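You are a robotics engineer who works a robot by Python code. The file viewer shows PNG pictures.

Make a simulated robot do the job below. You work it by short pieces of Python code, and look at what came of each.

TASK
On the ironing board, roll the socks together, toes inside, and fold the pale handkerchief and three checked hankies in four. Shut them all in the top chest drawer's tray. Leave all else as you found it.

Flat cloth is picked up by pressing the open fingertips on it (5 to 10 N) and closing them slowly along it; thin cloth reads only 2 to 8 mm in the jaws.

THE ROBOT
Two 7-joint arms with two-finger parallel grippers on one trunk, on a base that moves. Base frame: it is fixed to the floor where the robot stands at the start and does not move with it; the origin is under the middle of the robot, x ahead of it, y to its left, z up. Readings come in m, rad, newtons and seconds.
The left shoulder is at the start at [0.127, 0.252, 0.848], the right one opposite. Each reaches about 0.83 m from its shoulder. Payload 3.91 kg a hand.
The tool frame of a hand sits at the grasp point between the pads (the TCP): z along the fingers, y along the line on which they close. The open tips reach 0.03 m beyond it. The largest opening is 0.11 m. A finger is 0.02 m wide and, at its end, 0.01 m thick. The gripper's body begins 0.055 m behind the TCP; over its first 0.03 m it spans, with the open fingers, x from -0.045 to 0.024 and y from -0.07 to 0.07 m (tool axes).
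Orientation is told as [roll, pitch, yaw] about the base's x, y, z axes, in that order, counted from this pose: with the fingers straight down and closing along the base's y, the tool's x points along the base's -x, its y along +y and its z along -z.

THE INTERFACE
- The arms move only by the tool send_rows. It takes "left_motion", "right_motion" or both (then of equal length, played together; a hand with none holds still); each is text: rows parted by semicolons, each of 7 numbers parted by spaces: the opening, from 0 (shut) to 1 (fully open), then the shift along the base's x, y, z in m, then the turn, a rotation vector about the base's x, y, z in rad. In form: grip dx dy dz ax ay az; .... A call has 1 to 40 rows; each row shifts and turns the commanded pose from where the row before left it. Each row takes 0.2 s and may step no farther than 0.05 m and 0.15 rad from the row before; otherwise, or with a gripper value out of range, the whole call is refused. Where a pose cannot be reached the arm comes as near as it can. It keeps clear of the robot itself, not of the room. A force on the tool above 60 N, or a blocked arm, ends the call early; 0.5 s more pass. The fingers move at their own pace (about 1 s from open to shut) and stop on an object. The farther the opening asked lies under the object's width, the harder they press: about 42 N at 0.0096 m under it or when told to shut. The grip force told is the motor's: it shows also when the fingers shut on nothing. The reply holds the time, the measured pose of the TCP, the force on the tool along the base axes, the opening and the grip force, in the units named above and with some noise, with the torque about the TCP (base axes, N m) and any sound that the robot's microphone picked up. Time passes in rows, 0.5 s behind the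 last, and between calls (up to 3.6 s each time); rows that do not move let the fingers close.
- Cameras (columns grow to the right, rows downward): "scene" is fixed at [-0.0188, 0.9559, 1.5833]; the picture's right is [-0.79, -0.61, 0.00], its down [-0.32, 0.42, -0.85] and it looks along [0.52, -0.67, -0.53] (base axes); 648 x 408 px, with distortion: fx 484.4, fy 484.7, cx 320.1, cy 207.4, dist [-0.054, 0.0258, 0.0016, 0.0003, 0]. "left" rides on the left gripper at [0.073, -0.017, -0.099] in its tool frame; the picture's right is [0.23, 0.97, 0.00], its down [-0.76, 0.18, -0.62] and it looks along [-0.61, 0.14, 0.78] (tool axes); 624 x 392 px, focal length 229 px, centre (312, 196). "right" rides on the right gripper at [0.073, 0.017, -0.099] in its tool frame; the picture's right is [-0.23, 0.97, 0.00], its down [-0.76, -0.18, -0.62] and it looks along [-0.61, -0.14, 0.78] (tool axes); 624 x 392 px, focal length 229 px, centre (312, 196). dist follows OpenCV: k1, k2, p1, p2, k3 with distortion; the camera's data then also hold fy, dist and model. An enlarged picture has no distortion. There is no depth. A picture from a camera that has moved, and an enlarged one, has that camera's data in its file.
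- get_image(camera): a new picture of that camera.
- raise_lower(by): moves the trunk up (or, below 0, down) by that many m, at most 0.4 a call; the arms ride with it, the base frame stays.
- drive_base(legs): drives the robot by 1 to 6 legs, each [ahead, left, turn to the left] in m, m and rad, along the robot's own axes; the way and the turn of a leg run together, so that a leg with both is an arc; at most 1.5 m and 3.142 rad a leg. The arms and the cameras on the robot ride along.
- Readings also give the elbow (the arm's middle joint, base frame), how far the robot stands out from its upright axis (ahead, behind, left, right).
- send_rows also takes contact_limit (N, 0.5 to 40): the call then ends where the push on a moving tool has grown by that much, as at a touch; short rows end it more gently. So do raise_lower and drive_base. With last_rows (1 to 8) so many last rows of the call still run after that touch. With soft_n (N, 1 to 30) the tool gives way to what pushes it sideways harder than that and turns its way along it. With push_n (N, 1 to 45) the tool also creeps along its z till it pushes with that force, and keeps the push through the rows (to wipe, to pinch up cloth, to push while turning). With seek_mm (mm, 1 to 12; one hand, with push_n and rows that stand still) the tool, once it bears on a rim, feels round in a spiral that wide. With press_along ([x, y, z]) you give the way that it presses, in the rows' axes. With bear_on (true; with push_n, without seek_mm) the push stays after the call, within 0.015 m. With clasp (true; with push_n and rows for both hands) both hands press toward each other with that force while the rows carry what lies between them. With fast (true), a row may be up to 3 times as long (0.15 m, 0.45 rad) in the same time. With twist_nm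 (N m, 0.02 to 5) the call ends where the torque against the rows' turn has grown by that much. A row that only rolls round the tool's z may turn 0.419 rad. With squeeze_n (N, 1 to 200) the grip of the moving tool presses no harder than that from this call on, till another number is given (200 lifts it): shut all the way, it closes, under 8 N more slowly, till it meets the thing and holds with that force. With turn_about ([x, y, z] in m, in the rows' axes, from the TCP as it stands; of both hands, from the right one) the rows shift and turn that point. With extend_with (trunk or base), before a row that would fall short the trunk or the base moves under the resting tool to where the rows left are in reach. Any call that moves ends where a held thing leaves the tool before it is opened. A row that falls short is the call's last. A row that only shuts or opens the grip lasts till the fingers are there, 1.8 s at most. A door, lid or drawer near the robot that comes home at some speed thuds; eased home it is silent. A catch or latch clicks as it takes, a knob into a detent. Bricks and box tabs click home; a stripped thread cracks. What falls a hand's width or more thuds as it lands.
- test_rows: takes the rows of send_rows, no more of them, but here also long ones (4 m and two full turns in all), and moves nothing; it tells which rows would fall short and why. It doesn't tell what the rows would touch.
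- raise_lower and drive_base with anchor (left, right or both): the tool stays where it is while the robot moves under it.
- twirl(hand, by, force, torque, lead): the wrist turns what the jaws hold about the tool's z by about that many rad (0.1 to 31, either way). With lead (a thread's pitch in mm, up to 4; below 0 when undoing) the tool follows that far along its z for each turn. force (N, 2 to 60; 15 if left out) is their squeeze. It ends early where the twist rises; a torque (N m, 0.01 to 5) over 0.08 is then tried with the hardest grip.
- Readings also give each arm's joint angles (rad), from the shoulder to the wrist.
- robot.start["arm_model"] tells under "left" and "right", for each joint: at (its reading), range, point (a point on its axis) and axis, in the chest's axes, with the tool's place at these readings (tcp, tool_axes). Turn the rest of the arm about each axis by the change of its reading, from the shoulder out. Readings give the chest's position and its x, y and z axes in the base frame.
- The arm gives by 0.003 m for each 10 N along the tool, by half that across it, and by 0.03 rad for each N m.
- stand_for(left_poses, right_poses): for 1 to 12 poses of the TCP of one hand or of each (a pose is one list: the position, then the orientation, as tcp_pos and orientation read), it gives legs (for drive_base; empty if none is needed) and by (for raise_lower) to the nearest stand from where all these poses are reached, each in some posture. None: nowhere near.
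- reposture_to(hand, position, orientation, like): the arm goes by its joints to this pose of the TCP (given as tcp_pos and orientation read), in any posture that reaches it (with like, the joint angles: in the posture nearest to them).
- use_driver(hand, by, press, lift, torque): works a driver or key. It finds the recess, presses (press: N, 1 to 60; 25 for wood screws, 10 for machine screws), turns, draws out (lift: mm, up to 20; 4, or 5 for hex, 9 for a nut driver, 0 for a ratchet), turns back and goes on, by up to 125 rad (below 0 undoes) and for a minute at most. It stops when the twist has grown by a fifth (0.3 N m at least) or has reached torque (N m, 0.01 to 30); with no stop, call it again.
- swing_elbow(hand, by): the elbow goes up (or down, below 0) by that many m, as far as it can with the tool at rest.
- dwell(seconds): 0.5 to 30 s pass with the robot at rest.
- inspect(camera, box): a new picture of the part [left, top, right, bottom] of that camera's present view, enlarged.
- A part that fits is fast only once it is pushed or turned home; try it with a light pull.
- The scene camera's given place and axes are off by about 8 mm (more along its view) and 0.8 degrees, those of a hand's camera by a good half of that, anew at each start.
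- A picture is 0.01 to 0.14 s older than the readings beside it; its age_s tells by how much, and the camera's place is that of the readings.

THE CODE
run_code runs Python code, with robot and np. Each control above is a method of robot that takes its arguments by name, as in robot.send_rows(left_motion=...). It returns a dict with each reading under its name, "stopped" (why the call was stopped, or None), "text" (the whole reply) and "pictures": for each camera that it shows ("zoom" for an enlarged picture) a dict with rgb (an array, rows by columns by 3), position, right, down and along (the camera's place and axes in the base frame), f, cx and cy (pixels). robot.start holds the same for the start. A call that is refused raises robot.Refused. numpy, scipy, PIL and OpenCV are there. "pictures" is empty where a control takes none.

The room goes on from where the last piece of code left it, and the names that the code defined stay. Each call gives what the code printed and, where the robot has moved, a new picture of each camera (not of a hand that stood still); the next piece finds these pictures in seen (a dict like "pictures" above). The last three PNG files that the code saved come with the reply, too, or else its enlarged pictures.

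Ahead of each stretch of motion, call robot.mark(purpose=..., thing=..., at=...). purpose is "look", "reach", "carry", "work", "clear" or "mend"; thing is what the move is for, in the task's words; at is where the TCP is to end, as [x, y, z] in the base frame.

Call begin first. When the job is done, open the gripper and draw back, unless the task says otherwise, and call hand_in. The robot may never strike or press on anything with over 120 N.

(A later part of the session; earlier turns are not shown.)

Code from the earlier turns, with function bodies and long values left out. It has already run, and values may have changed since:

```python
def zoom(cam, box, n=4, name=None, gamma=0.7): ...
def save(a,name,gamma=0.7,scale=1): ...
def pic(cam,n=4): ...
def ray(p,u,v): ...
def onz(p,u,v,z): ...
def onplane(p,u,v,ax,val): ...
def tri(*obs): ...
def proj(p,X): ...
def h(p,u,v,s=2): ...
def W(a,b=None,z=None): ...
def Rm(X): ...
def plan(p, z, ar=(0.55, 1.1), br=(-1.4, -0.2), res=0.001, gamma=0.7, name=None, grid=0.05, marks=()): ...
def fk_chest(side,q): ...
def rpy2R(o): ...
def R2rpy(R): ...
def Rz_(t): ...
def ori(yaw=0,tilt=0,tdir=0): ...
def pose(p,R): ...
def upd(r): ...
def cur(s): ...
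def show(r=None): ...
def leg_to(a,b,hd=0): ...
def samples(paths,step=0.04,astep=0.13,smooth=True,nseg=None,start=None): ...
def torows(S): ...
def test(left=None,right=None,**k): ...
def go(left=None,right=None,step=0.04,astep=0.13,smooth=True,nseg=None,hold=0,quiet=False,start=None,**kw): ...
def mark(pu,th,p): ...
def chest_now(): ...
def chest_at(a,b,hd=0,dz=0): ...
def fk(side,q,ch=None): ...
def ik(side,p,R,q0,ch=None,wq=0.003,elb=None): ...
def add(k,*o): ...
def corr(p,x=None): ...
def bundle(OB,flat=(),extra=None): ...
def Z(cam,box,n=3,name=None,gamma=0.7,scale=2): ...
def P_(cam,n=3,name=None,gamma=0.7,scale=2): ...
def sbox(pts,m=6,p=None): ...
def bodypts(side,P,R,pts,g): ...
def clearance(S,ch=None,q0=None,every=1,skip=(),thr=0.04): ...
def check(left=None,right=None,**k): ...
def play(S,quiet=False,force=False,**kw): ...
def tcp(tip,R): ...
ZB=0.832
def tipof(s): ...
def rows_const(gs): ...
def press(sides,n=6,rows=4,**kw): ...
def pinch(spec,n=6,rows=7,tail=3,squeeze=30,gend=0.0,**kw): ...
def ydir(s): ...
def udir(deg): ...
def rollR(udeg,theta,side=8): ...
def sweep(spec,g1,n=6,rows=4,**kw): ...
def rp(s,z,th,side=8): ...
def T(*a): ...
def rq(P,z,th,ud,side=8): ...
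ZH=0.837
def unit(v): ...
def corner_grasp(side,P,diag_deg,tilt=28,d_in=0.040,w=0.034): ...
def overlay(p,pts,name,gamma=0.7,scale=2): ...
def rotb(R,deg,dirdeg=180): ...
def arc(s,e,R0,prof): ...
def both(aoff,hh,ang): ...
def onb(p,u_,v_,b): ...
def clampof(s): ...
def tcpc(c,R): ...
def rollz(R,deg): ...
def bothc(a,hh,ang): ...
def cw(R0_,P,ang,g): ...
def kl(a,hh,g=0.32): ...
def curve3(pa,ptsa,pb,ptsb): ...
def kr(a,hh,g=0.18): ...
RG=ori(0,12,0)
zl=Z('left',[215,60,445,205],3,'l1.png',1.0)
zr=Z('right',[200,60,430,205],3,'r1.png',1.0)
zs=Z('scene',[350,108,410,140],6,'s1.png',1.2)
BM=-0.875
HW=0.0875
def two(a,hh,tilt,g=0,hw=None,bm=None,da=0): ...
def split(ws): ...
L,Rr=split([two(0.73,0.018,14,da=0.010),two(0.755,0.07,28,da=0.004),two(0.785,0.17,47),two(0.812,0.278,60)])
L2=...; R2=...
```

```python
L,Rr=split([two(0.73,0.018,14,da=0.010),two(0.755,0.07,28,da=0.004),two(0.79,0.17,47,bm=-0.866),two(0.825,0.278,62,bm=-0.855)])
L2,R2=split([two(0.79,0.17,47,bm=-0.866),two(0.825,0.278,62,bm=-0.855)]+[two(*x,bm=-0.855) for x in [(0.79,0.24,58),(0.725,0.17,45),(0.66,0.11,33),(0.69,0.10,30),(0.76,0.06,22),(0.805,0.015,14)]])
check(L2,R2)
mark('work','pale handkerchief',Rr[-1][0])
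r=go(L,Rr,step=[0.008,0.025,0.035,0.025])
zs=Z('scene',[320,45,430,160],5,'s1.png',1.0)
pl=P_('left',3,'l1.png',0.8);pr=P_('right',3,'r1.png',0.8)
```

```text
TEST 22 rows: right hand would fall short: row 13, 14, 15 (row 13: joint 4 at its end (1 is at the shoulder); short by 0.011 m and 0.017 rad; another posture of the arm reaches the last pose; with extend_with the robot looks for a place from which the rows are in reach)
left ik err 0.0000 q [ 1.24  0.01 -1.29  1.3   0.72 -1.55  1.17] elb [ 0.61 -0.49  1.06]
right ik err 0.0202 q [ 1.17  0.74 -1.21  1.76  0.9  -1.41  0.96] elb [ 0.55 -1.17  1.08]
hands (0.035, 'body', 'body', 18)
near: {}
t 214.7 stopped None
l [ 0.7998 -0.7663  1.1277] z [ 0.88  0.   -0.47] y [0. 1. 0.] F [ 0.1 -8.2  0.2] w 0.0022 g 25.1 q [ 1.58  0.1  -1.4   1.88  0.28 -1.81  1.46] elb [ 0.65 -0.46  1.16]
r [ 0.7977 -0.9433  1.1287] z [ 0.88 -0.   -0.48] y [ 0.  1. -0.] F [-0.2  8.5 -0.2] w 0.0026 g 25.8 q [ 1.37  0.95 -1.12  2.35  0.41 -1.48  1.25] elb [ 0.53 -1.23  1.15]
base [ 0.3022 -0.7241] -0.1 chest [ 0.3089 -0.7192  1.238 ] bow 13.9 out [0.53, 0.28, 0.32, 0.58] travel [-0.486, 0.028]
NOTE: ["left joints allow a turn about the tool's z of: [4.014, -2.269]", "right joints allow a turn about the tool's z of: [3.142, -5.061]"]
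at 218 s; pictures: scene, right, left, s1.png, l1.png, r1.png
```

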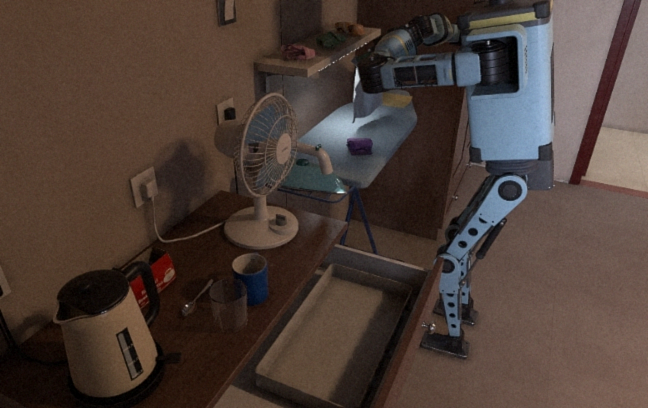

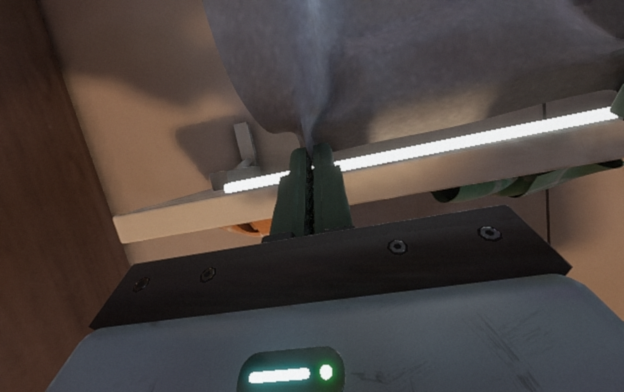

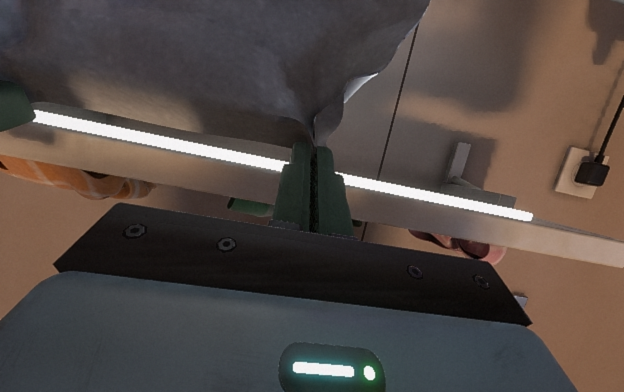

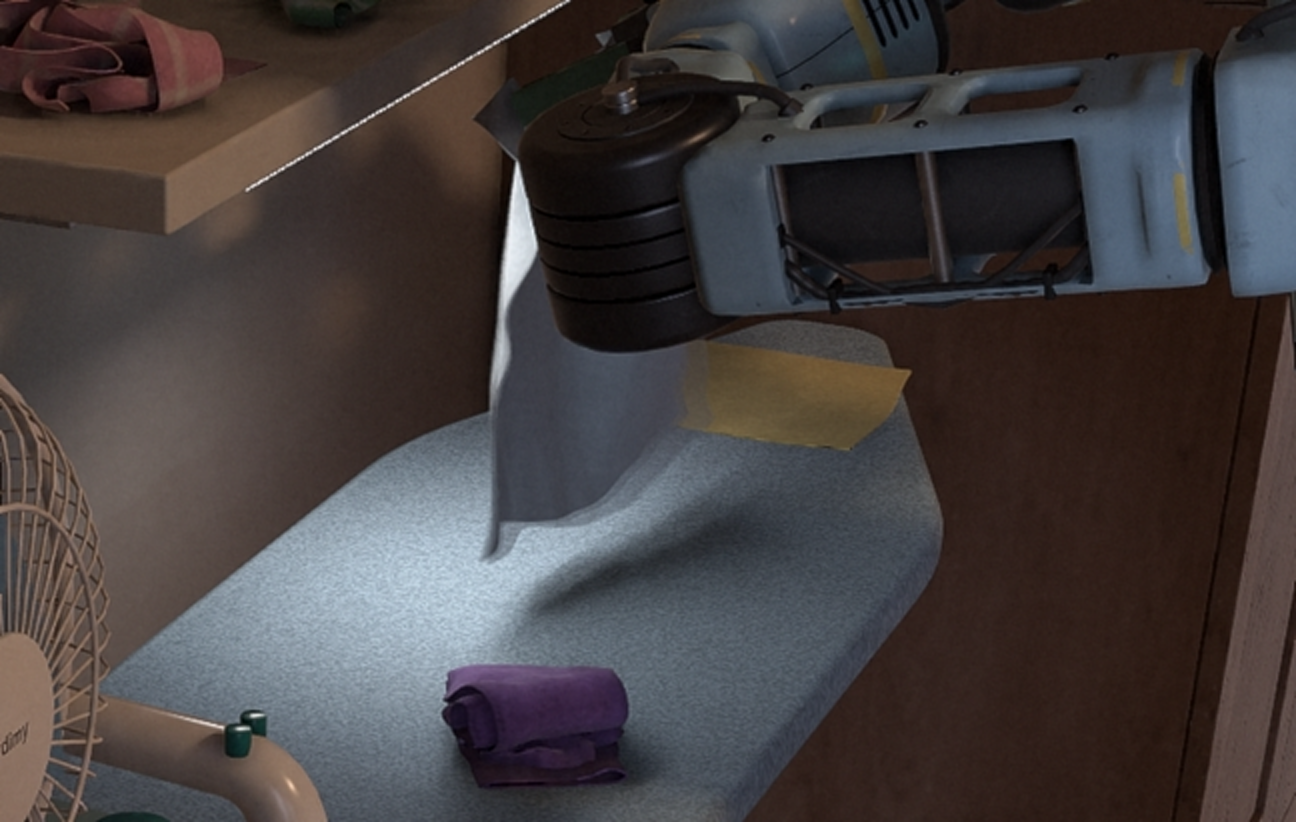

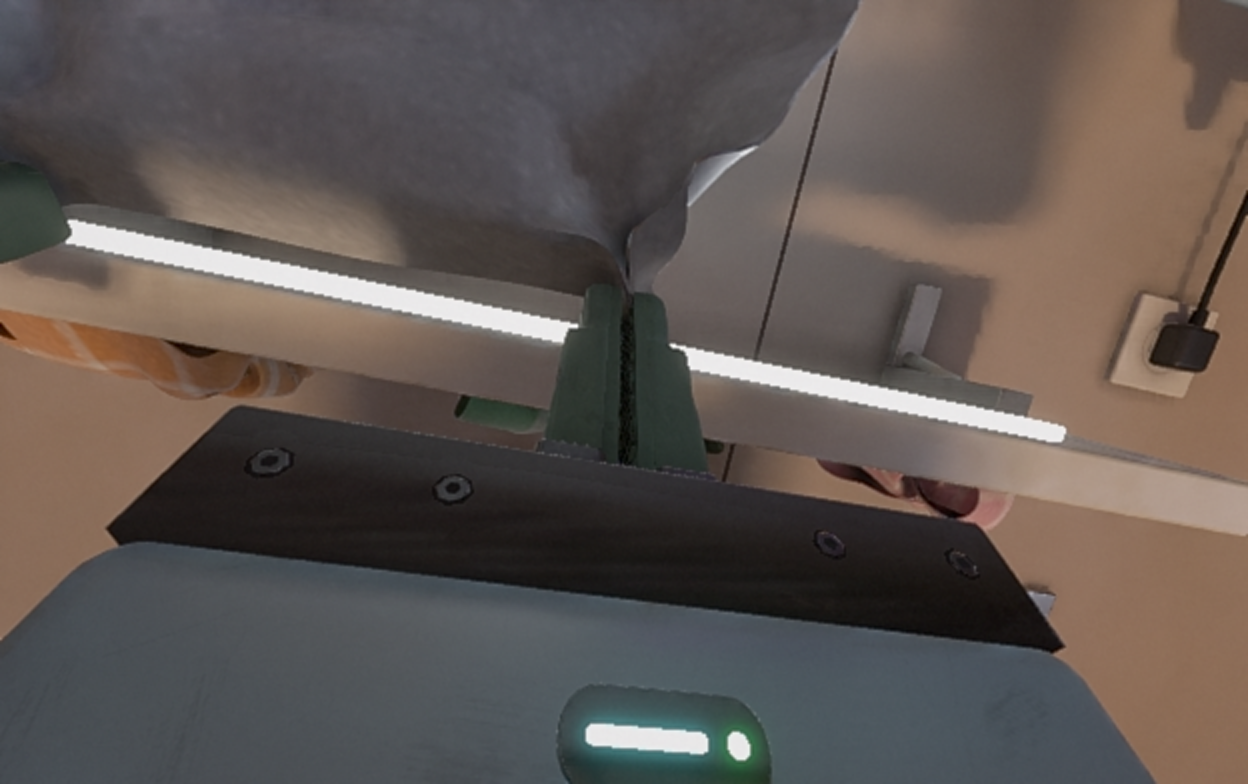

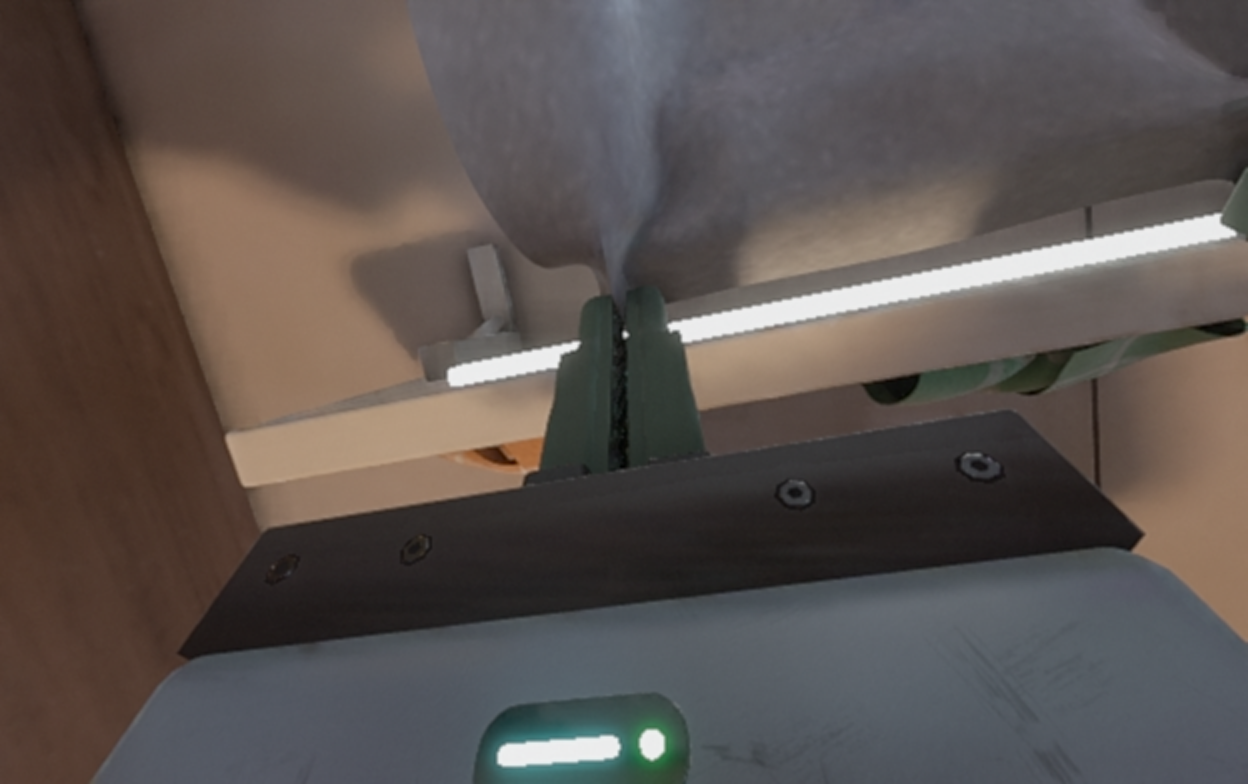

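```python
print(onb(zs,487/2,560/2,-0.72))
HW=0.0815
prof=[(0.805,0.252,56),(0.765,0.215,47),(0.718,0.165,36),(0.678,0.122,26)]
L,Rr=split([two(*x,bm=-0.848) for x in prof])
L2,R2=split([two(*x,bm=-0.848) for x in prof+[(0.69,0.10,24),(0.75,0.065,20),(0.805,0.015,14)]])
check(L2,R2,step=0.025)
```

```text
[ 0.8115 -0.72    0.8778]
TEST 19 rows: every row is in reach
left ik err 0.0000 q [ 1.25  0.01 -1.3   1.3   0.73 -1.55  1.18] elb [ 0.61 -0.49  1.06]
right ik err 0.0000 q [ 1.2   0.72 -1.25  1.75  0.91 -1.41  0.99] elb [ 0.56 -1.17  1.09]
hands (0.023, 'body', 'body', 20)
near: {}
at 218 s; pictures: scene
```

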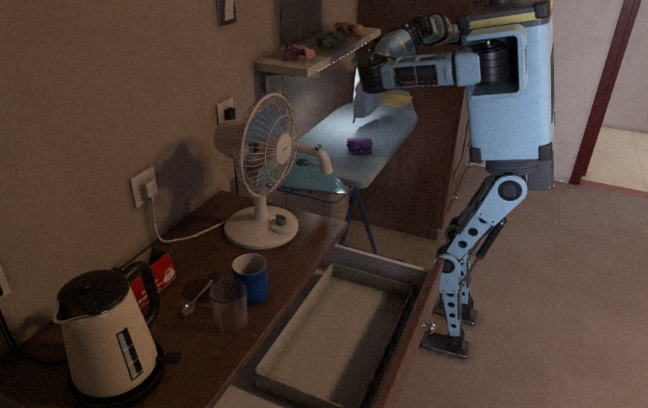

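```python
prof=[(0.815,0.243,58),(0.775,0.205,48),(0.722,0.157,36),(0.678,0.116,25)]
L,Rr=split([two(*x,bm=-0.848) for x in prof])
mark('work','pale handkerchief',Rr[-1][0])
r=go(L,Rr,step=0.02)
zs=Z('scene',[340,85,430,150],5,'s1.png',1.0)
pl=P_('left',3,'l1.png',0.8);pr=P_('right',3,'r1.png',0.8)
```

```text
t 220.5 stopped None
l [ 0.6656 -0.7636  0.9798] z [ 0.42  0.02 -0.91] y [-0.01  1.    0.02] F [0.1 0.4 0. ] w 0.0022 g 25.2 q [ 1.48  0.09 -1.55  1.97  0.84 -1.81  1.78] elb [ 0.64 -0.46  1.13]
r [ 0.6659 -0.9326  0.9799] z [ 0.43 -0.02 -0.9 ] y [ 0.01  1.   -0.02] F [-0.3  0.1  0.5] w 0.0026 g 26.1 q [ 1.19  0.96 -1.23  2.46  0.76 -1.66  1.37] elb [ 0.51 -1.23  1.12]
base [ 0.3022 -0.7241] -0.1 chest [ 0.3087 -0.7194  1.2383] bow 13.8 out [0.41, 0.28, 0.32, 0.58] travel [-0.486, 0.028]
NOTE: ["left joints allow a turn about the tool's z of: [5.061, -1.396]", "right joints allow a turn about the tool's z of: [2.094, -4.887]"]
at 221 s; pictures: scene, right, left, s1.png, l1.png, r1.png
```

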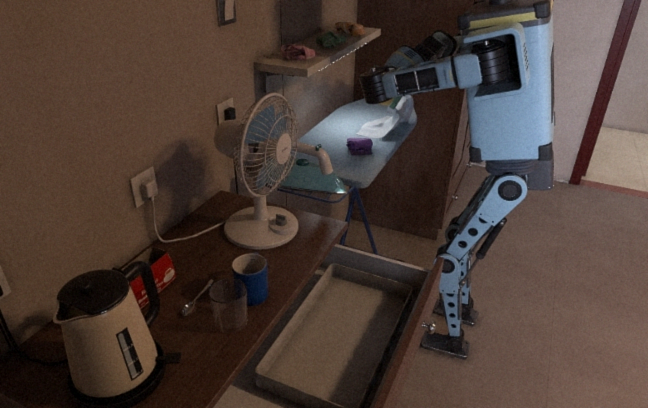

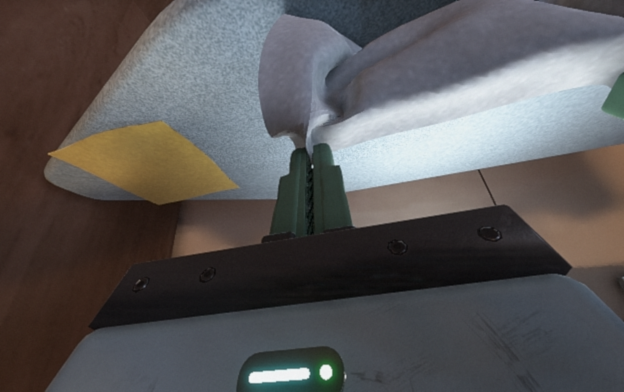

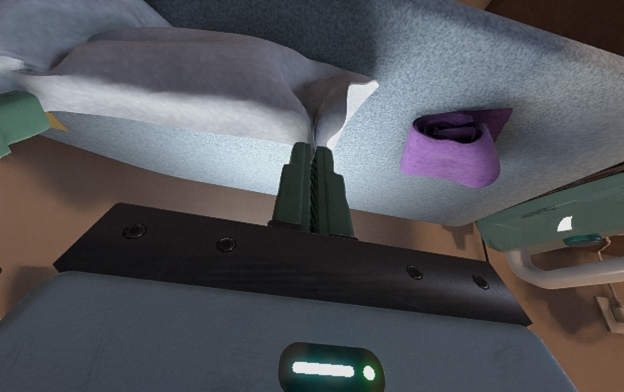

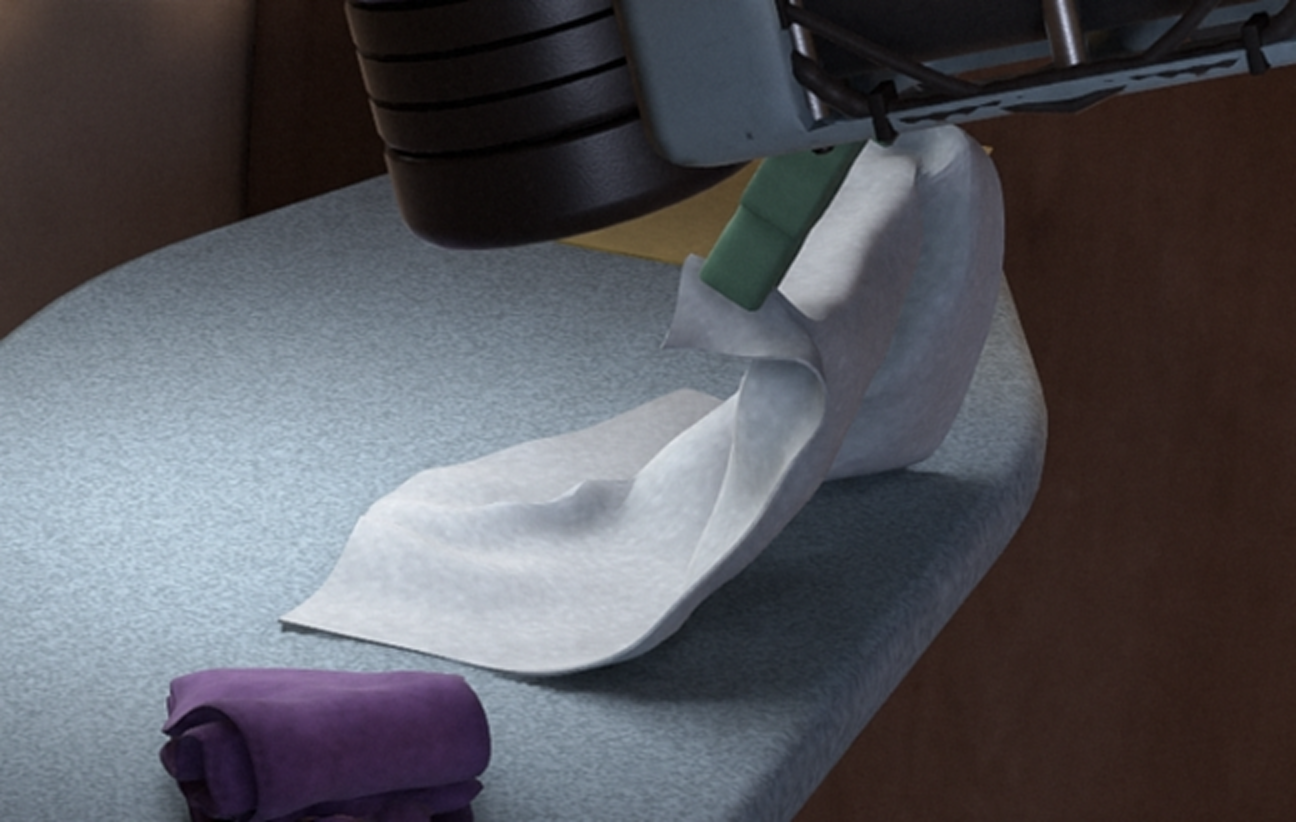

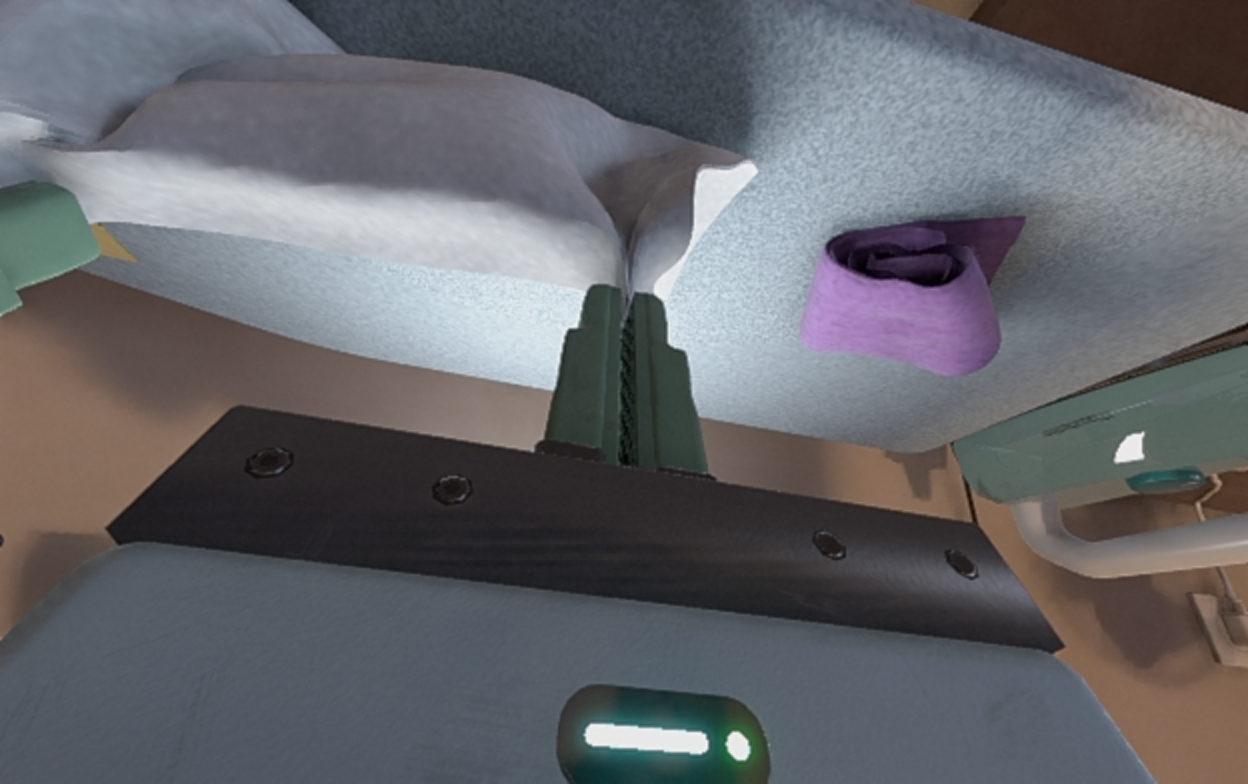

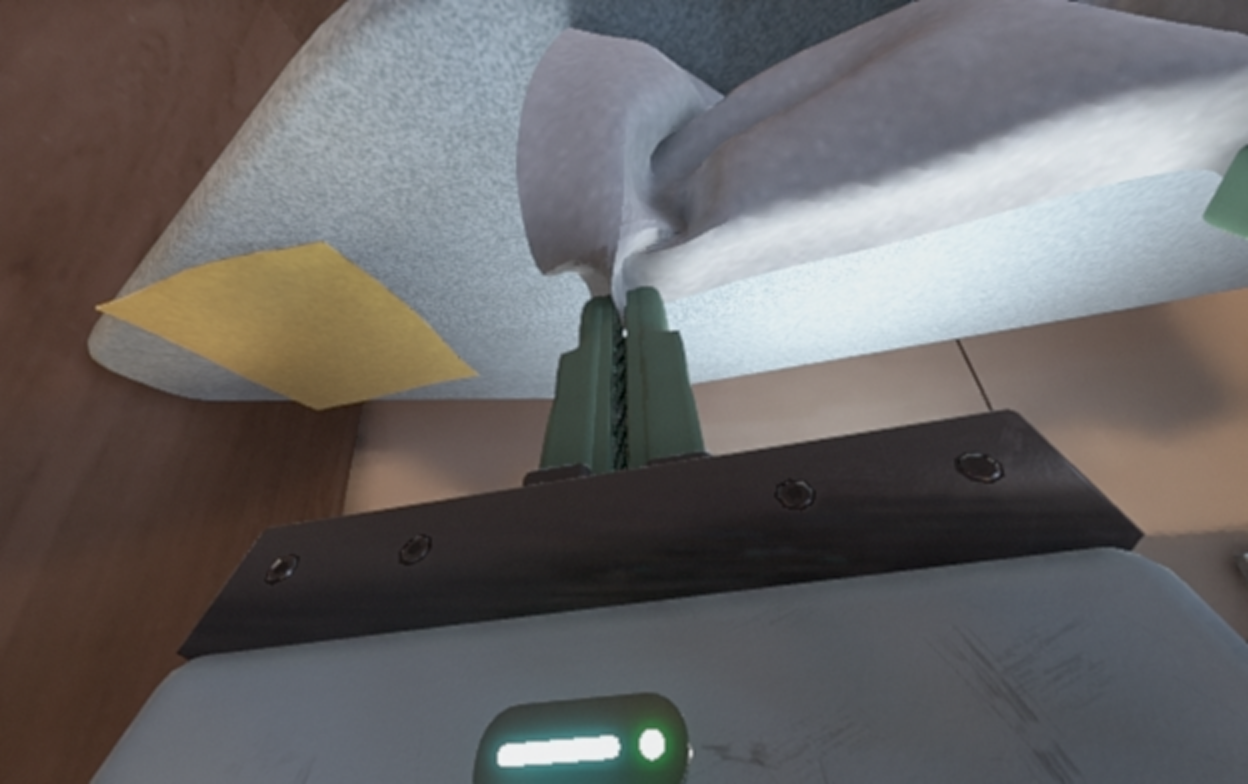

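```python
for q in [(282,623),(690,390),(365,515),(540,672),(915,465),(580,485)]:
    print(q,Rm(onz(zs,q[0]/2,q[1]/2,ZB+0.002)))
print(tipof('left'),tipof('right'))
print('held corner L',onb(zs,665/2,346/2,-0.742))
```

```text
(282, 623) [ 0.7959 -0.7213  0.834 ]
(690, 390) [ 0.7429 -0.971   0.834 ]
(365, 515) [ 0.8036 -0.8164  0.834 ]
(540, 672) [ 0.7106 -0.7203  0.834 ]
(915, 465) [ 0.6542 -0.9377  0.834 ]
(580, 485) [ 0.7489 -0.872   0.834 ]
[ 0.6783 -0.7631  0.9526] [ 0.6788 -0.9332  0.9529]
held corner L [ 0.686  -0.742   0.9357]
at 221 s; pictures: none, as the robot has not moved
```

```python
zs=Z('scene',[356,104,416,141],8,'s1.png',1.5)
im=plan(zs,ZB+0.002,(0.58,0.88),(-1.08,-0.66),0.0004,1.5,'l1.png',0.05)
```

```text
at 221 s; pictures: s1.png, l1.png
```

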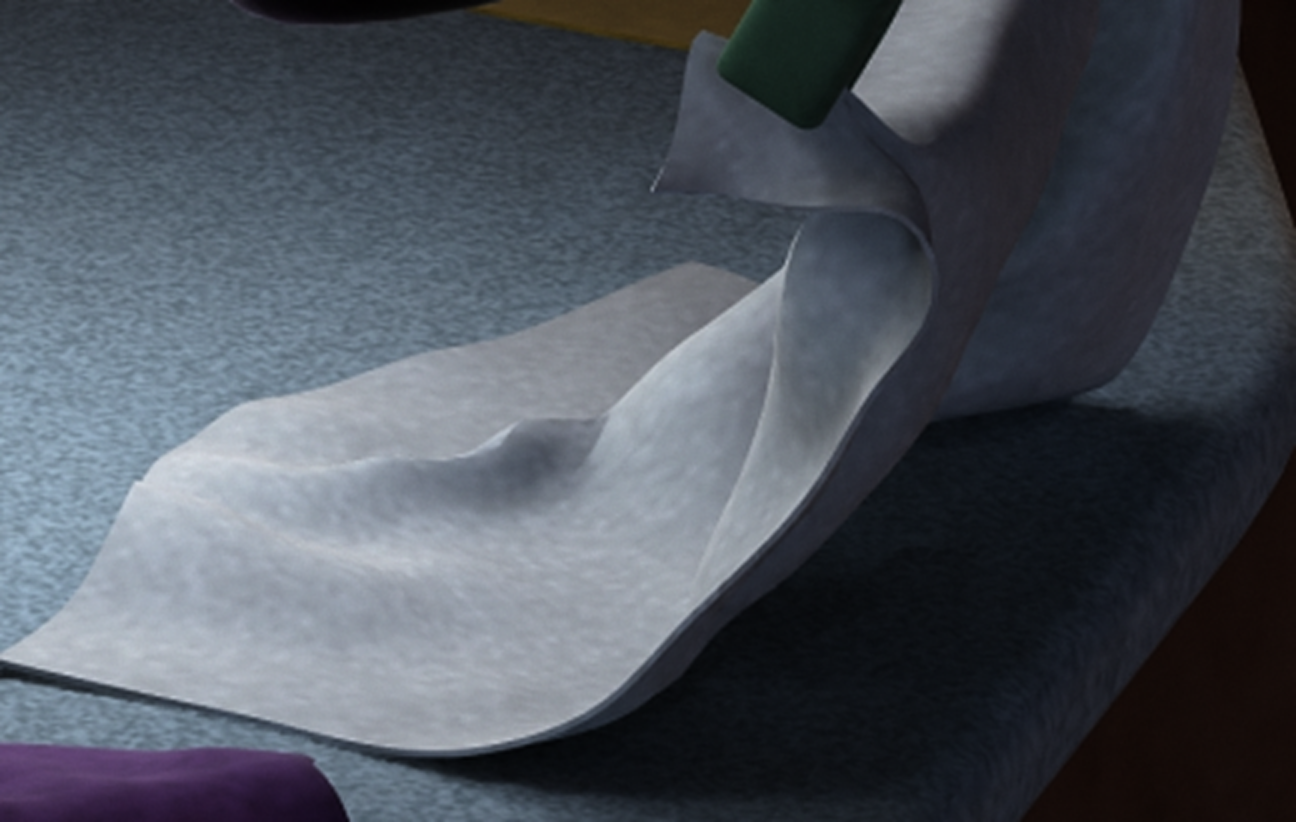

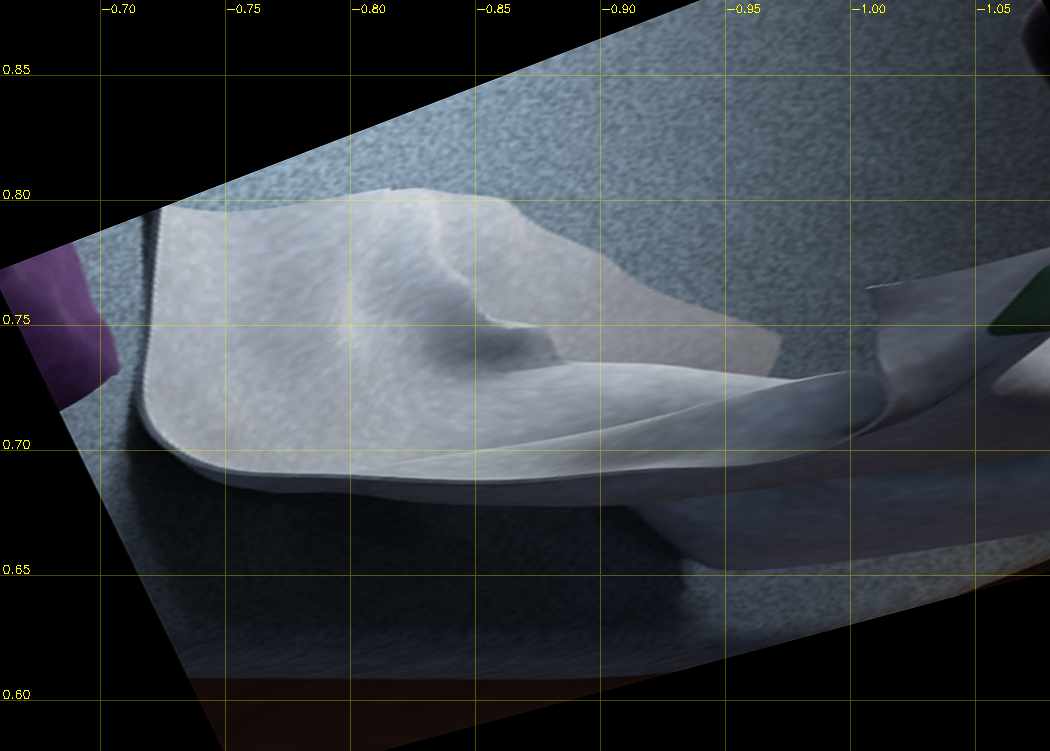

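```python
HW=0.0855
prof=[(0.690,0.095,22),(0.715,0.07,17),(0.742,0.052,13)]
L,Rr=split([two(*x,bm=-0.85) for x in prof])
mark('work','pale handkerchief',Rr[-1][0])
r=go(L,Rr,step=0.015)
zs=Z('scene',[356,104,416,141],8,'s1.png',1.3)
pl=P_('left',3,'l1.png',0.8);pr=P_('right',3,'r1.png',0.8)
```

```text
t 222.9 stopped None
l [ 0.7351 -0.7638  0.9189] z [ 0.23 -0.   -0.97] y [ 0.  1. -0.] F [-0.3  0.5  0. ] w 0.0022 g 25.7 q [ 1.41  0.11 -1.5   1.61  0.94 -1.58  1.47] elb [ 0.64 -0.46  1.11]
r [ 0.7348 -0.9355  0.9188] z [ 0.22  0.01 -0.97] y [0.   1.   0.01] F [-0.  -0.1  0.1] w 0.0026 g 25.2 q [ 1.18  0.84 -1.22  2.04  0.95 -1.52  1.12] elb [ 0.53 -1.2   1.1 ]
base [ 0.3022 -0.7241] -0.1 chest [ 0.3087 -0.7194  1.2384] bow 13.8 out [0.47, 0.28, 0.32, 0.55] travel [-0.486, 0.028]
NOTE: ["left joints allow a turn about the tool's z of: [4.712, -2.094]", "right joints allow a turn about the tool's z of: [2.443, -4.363]"]
at 223 s; pictures: scene, right, left, s1.png, l1.png, r1.png
```

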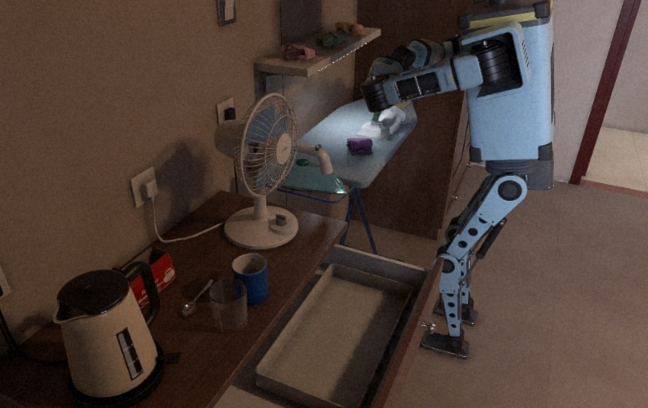

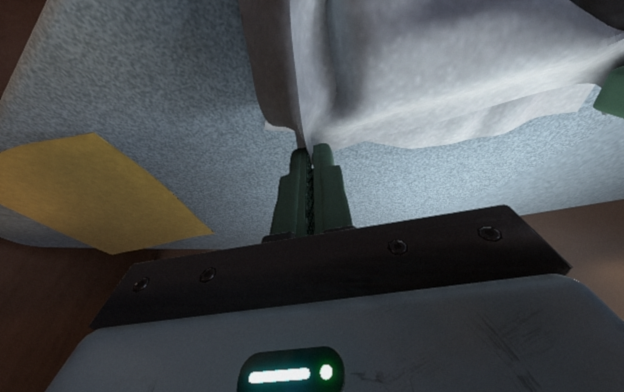

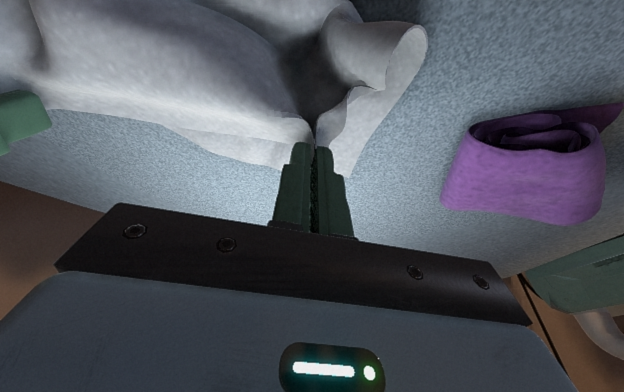

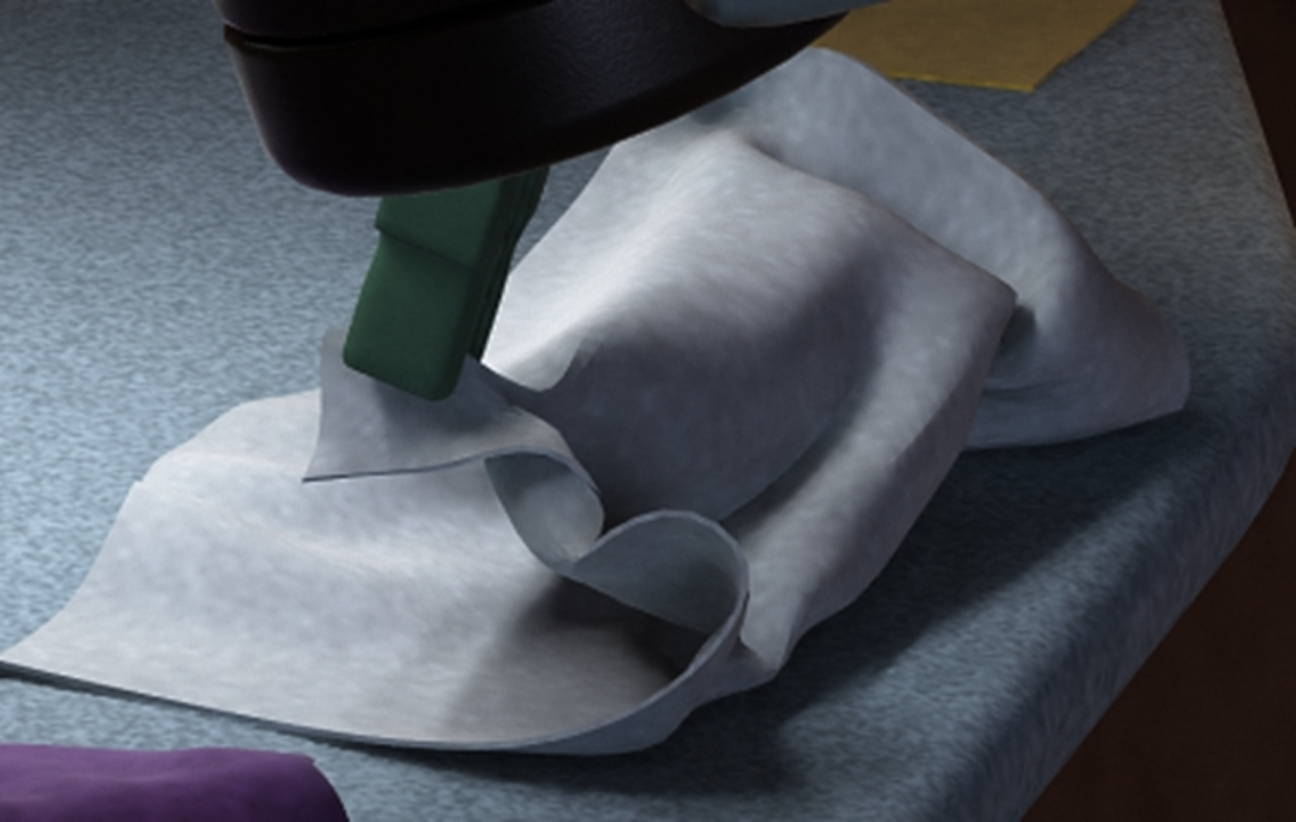

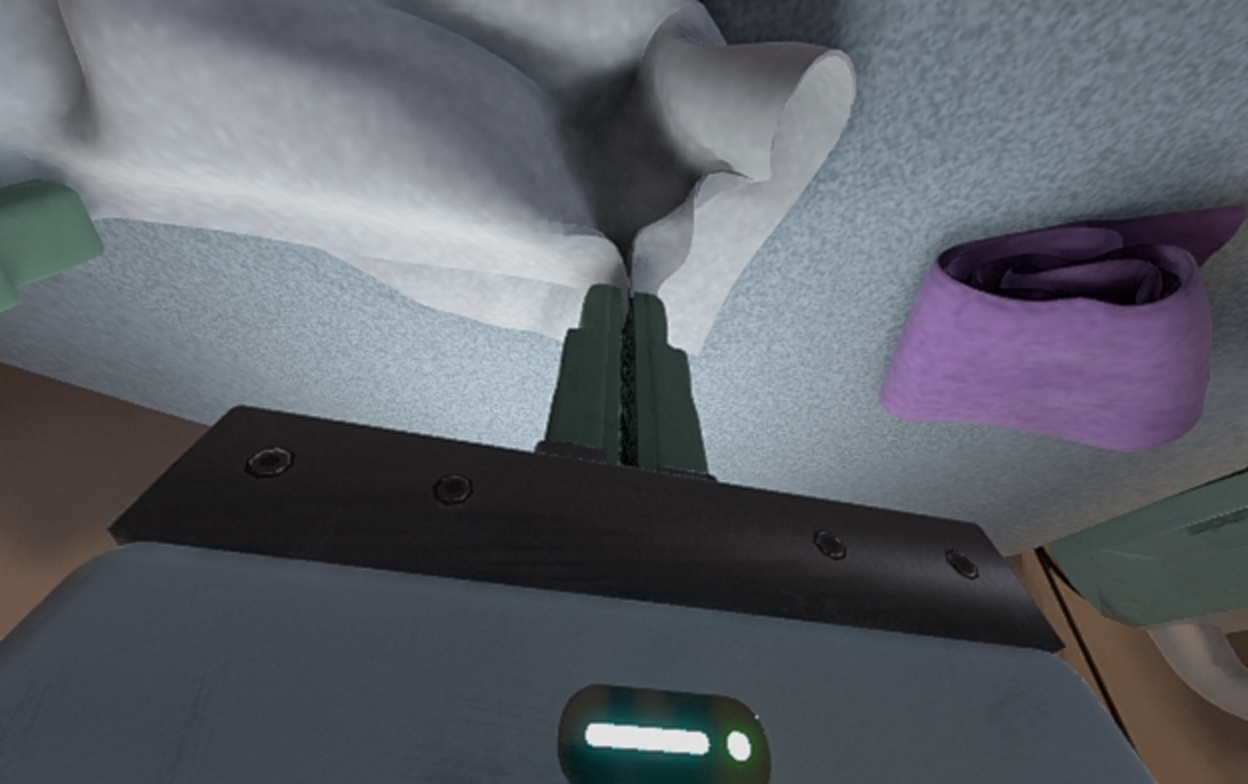

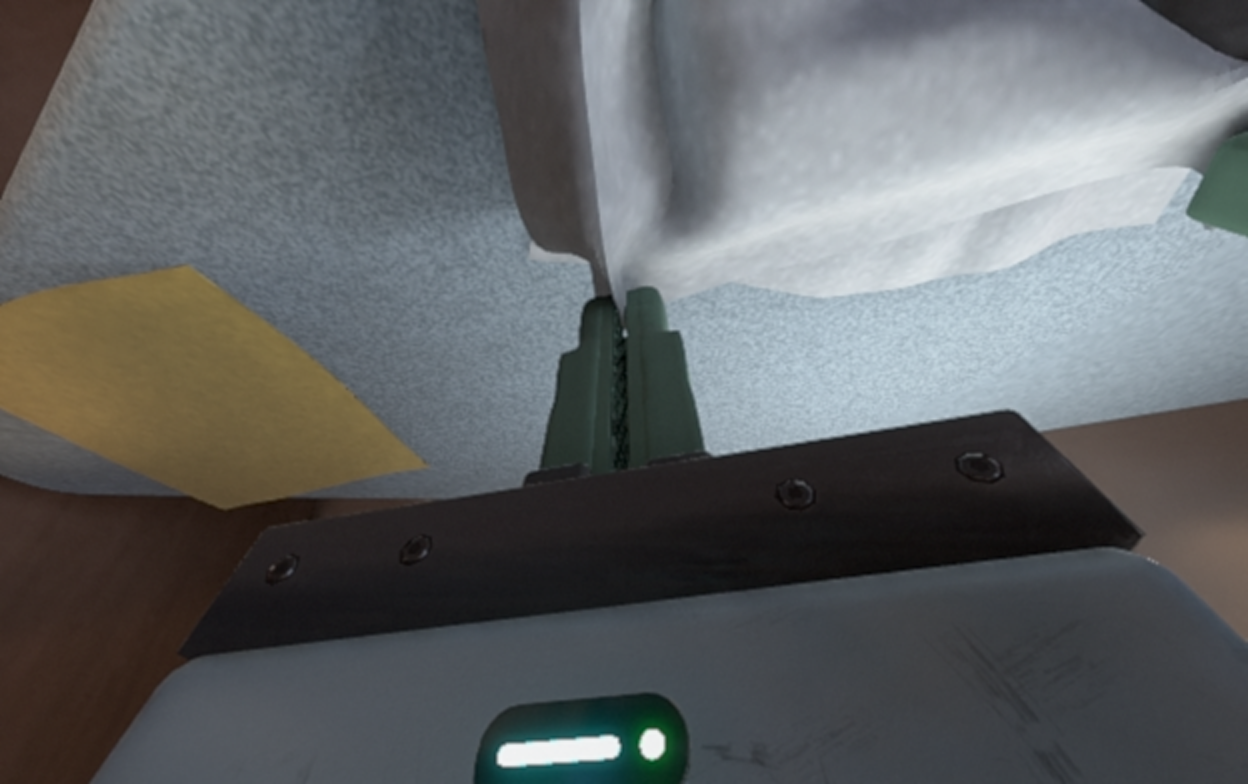

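```python
print('lower R',Rm(onz(pr,530/2,256/2,ZH+0.001)),'lower L',Rm(onz(pl,702/2,352/2,ZH+0.001)),Rm(onz(pr,1152/2,222/2,ZH+0.001)))
RLf=ori(0,10,0);RRf=ori(-16,8,-16)
RRh=ori(-8,10,-8)
L=[(tcp([0.768,-0.761,ZH+0.036],RLf),RLf,0),(tcp([0.787,-0.759,ZH+0.015],RLf),RLf,0)]
Rr=[(tcp([0.747,-0.931,ZH+0.036],RRh),RRh,0),(tcp([0.748,-0.927,ZH+0.016],RRf),RRf,0)]
check(L,Rr,step=0.012)
mark('work','pale handkerchief',Rr[-1][0])
r=go(L,Rr,step=0.012)
zs=Z('scene',[356,104,416,141],8,'s1.png',1.3)
pl=P_('left',3,'l1.png',0.8);pr=P_('right',3,'r1.png',0.8)
```

```text
lower R [ 0.7432 -0.9681  0.838 ] lower L [ 0.7985 -0.7151  0.838 ] [ 0.7953 -0.7196  0.838 ]
TEST 6 rows: every row is in reach
left ik err 0.0000 q [ 1.39  0.06 -1.5   1.34  0.98 -1.46  1.29] elb [ 0.63 -0.47  1.1 ]
right ik err 0.0000 q [ 1.14  0.74 -1.22  1.88  0.94 -1.56  1.34] elb [ 0.54 -1.17  1.08]
hands (0.024, 'body', 'body', 6)
near: {}
t 224.5 stopped None
l [ 0.7819 -0.7598  0.8813] z [ 0.17  0.   -0.98] y [0. 1. 0.] F [-0.1  0.4  0.3] w 0.0022 g 25.5 q [ 1.4   0.06 -1.51  1.34  0.99 -1.46  1.29] elb [ 0.63 -0.48  1.1 ]
r [ 0.7446 -0.9258  0.8819] z [ 0.13 -0.04 -0.99] y [ 0.27  0.96 -0.  ] F [-0.  -0.2  0.1] w 0.0022 g 25.7 q [ 1.16  0.74 -1.24  1.88  0.94 -1.56  1.34] elb [ 0.55 -1.17  1.08]
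base [ 0.3022 -0.7241] -0.1 chest [ 0.3087 -0.7193  1.2384] bow 13.8 out [0.51, 0.28, 0.32, 0.53] travel [-0.486, 0.028]
NOTE: ["left joints allow a turn about the tool's z of: [4.363, -2.269]", "right joints allow a turn about the tool's z of: [2.269, -4.538]"]
at 225 s; pictures: scene, right, left, s1.png, l1.png, r1.png
```

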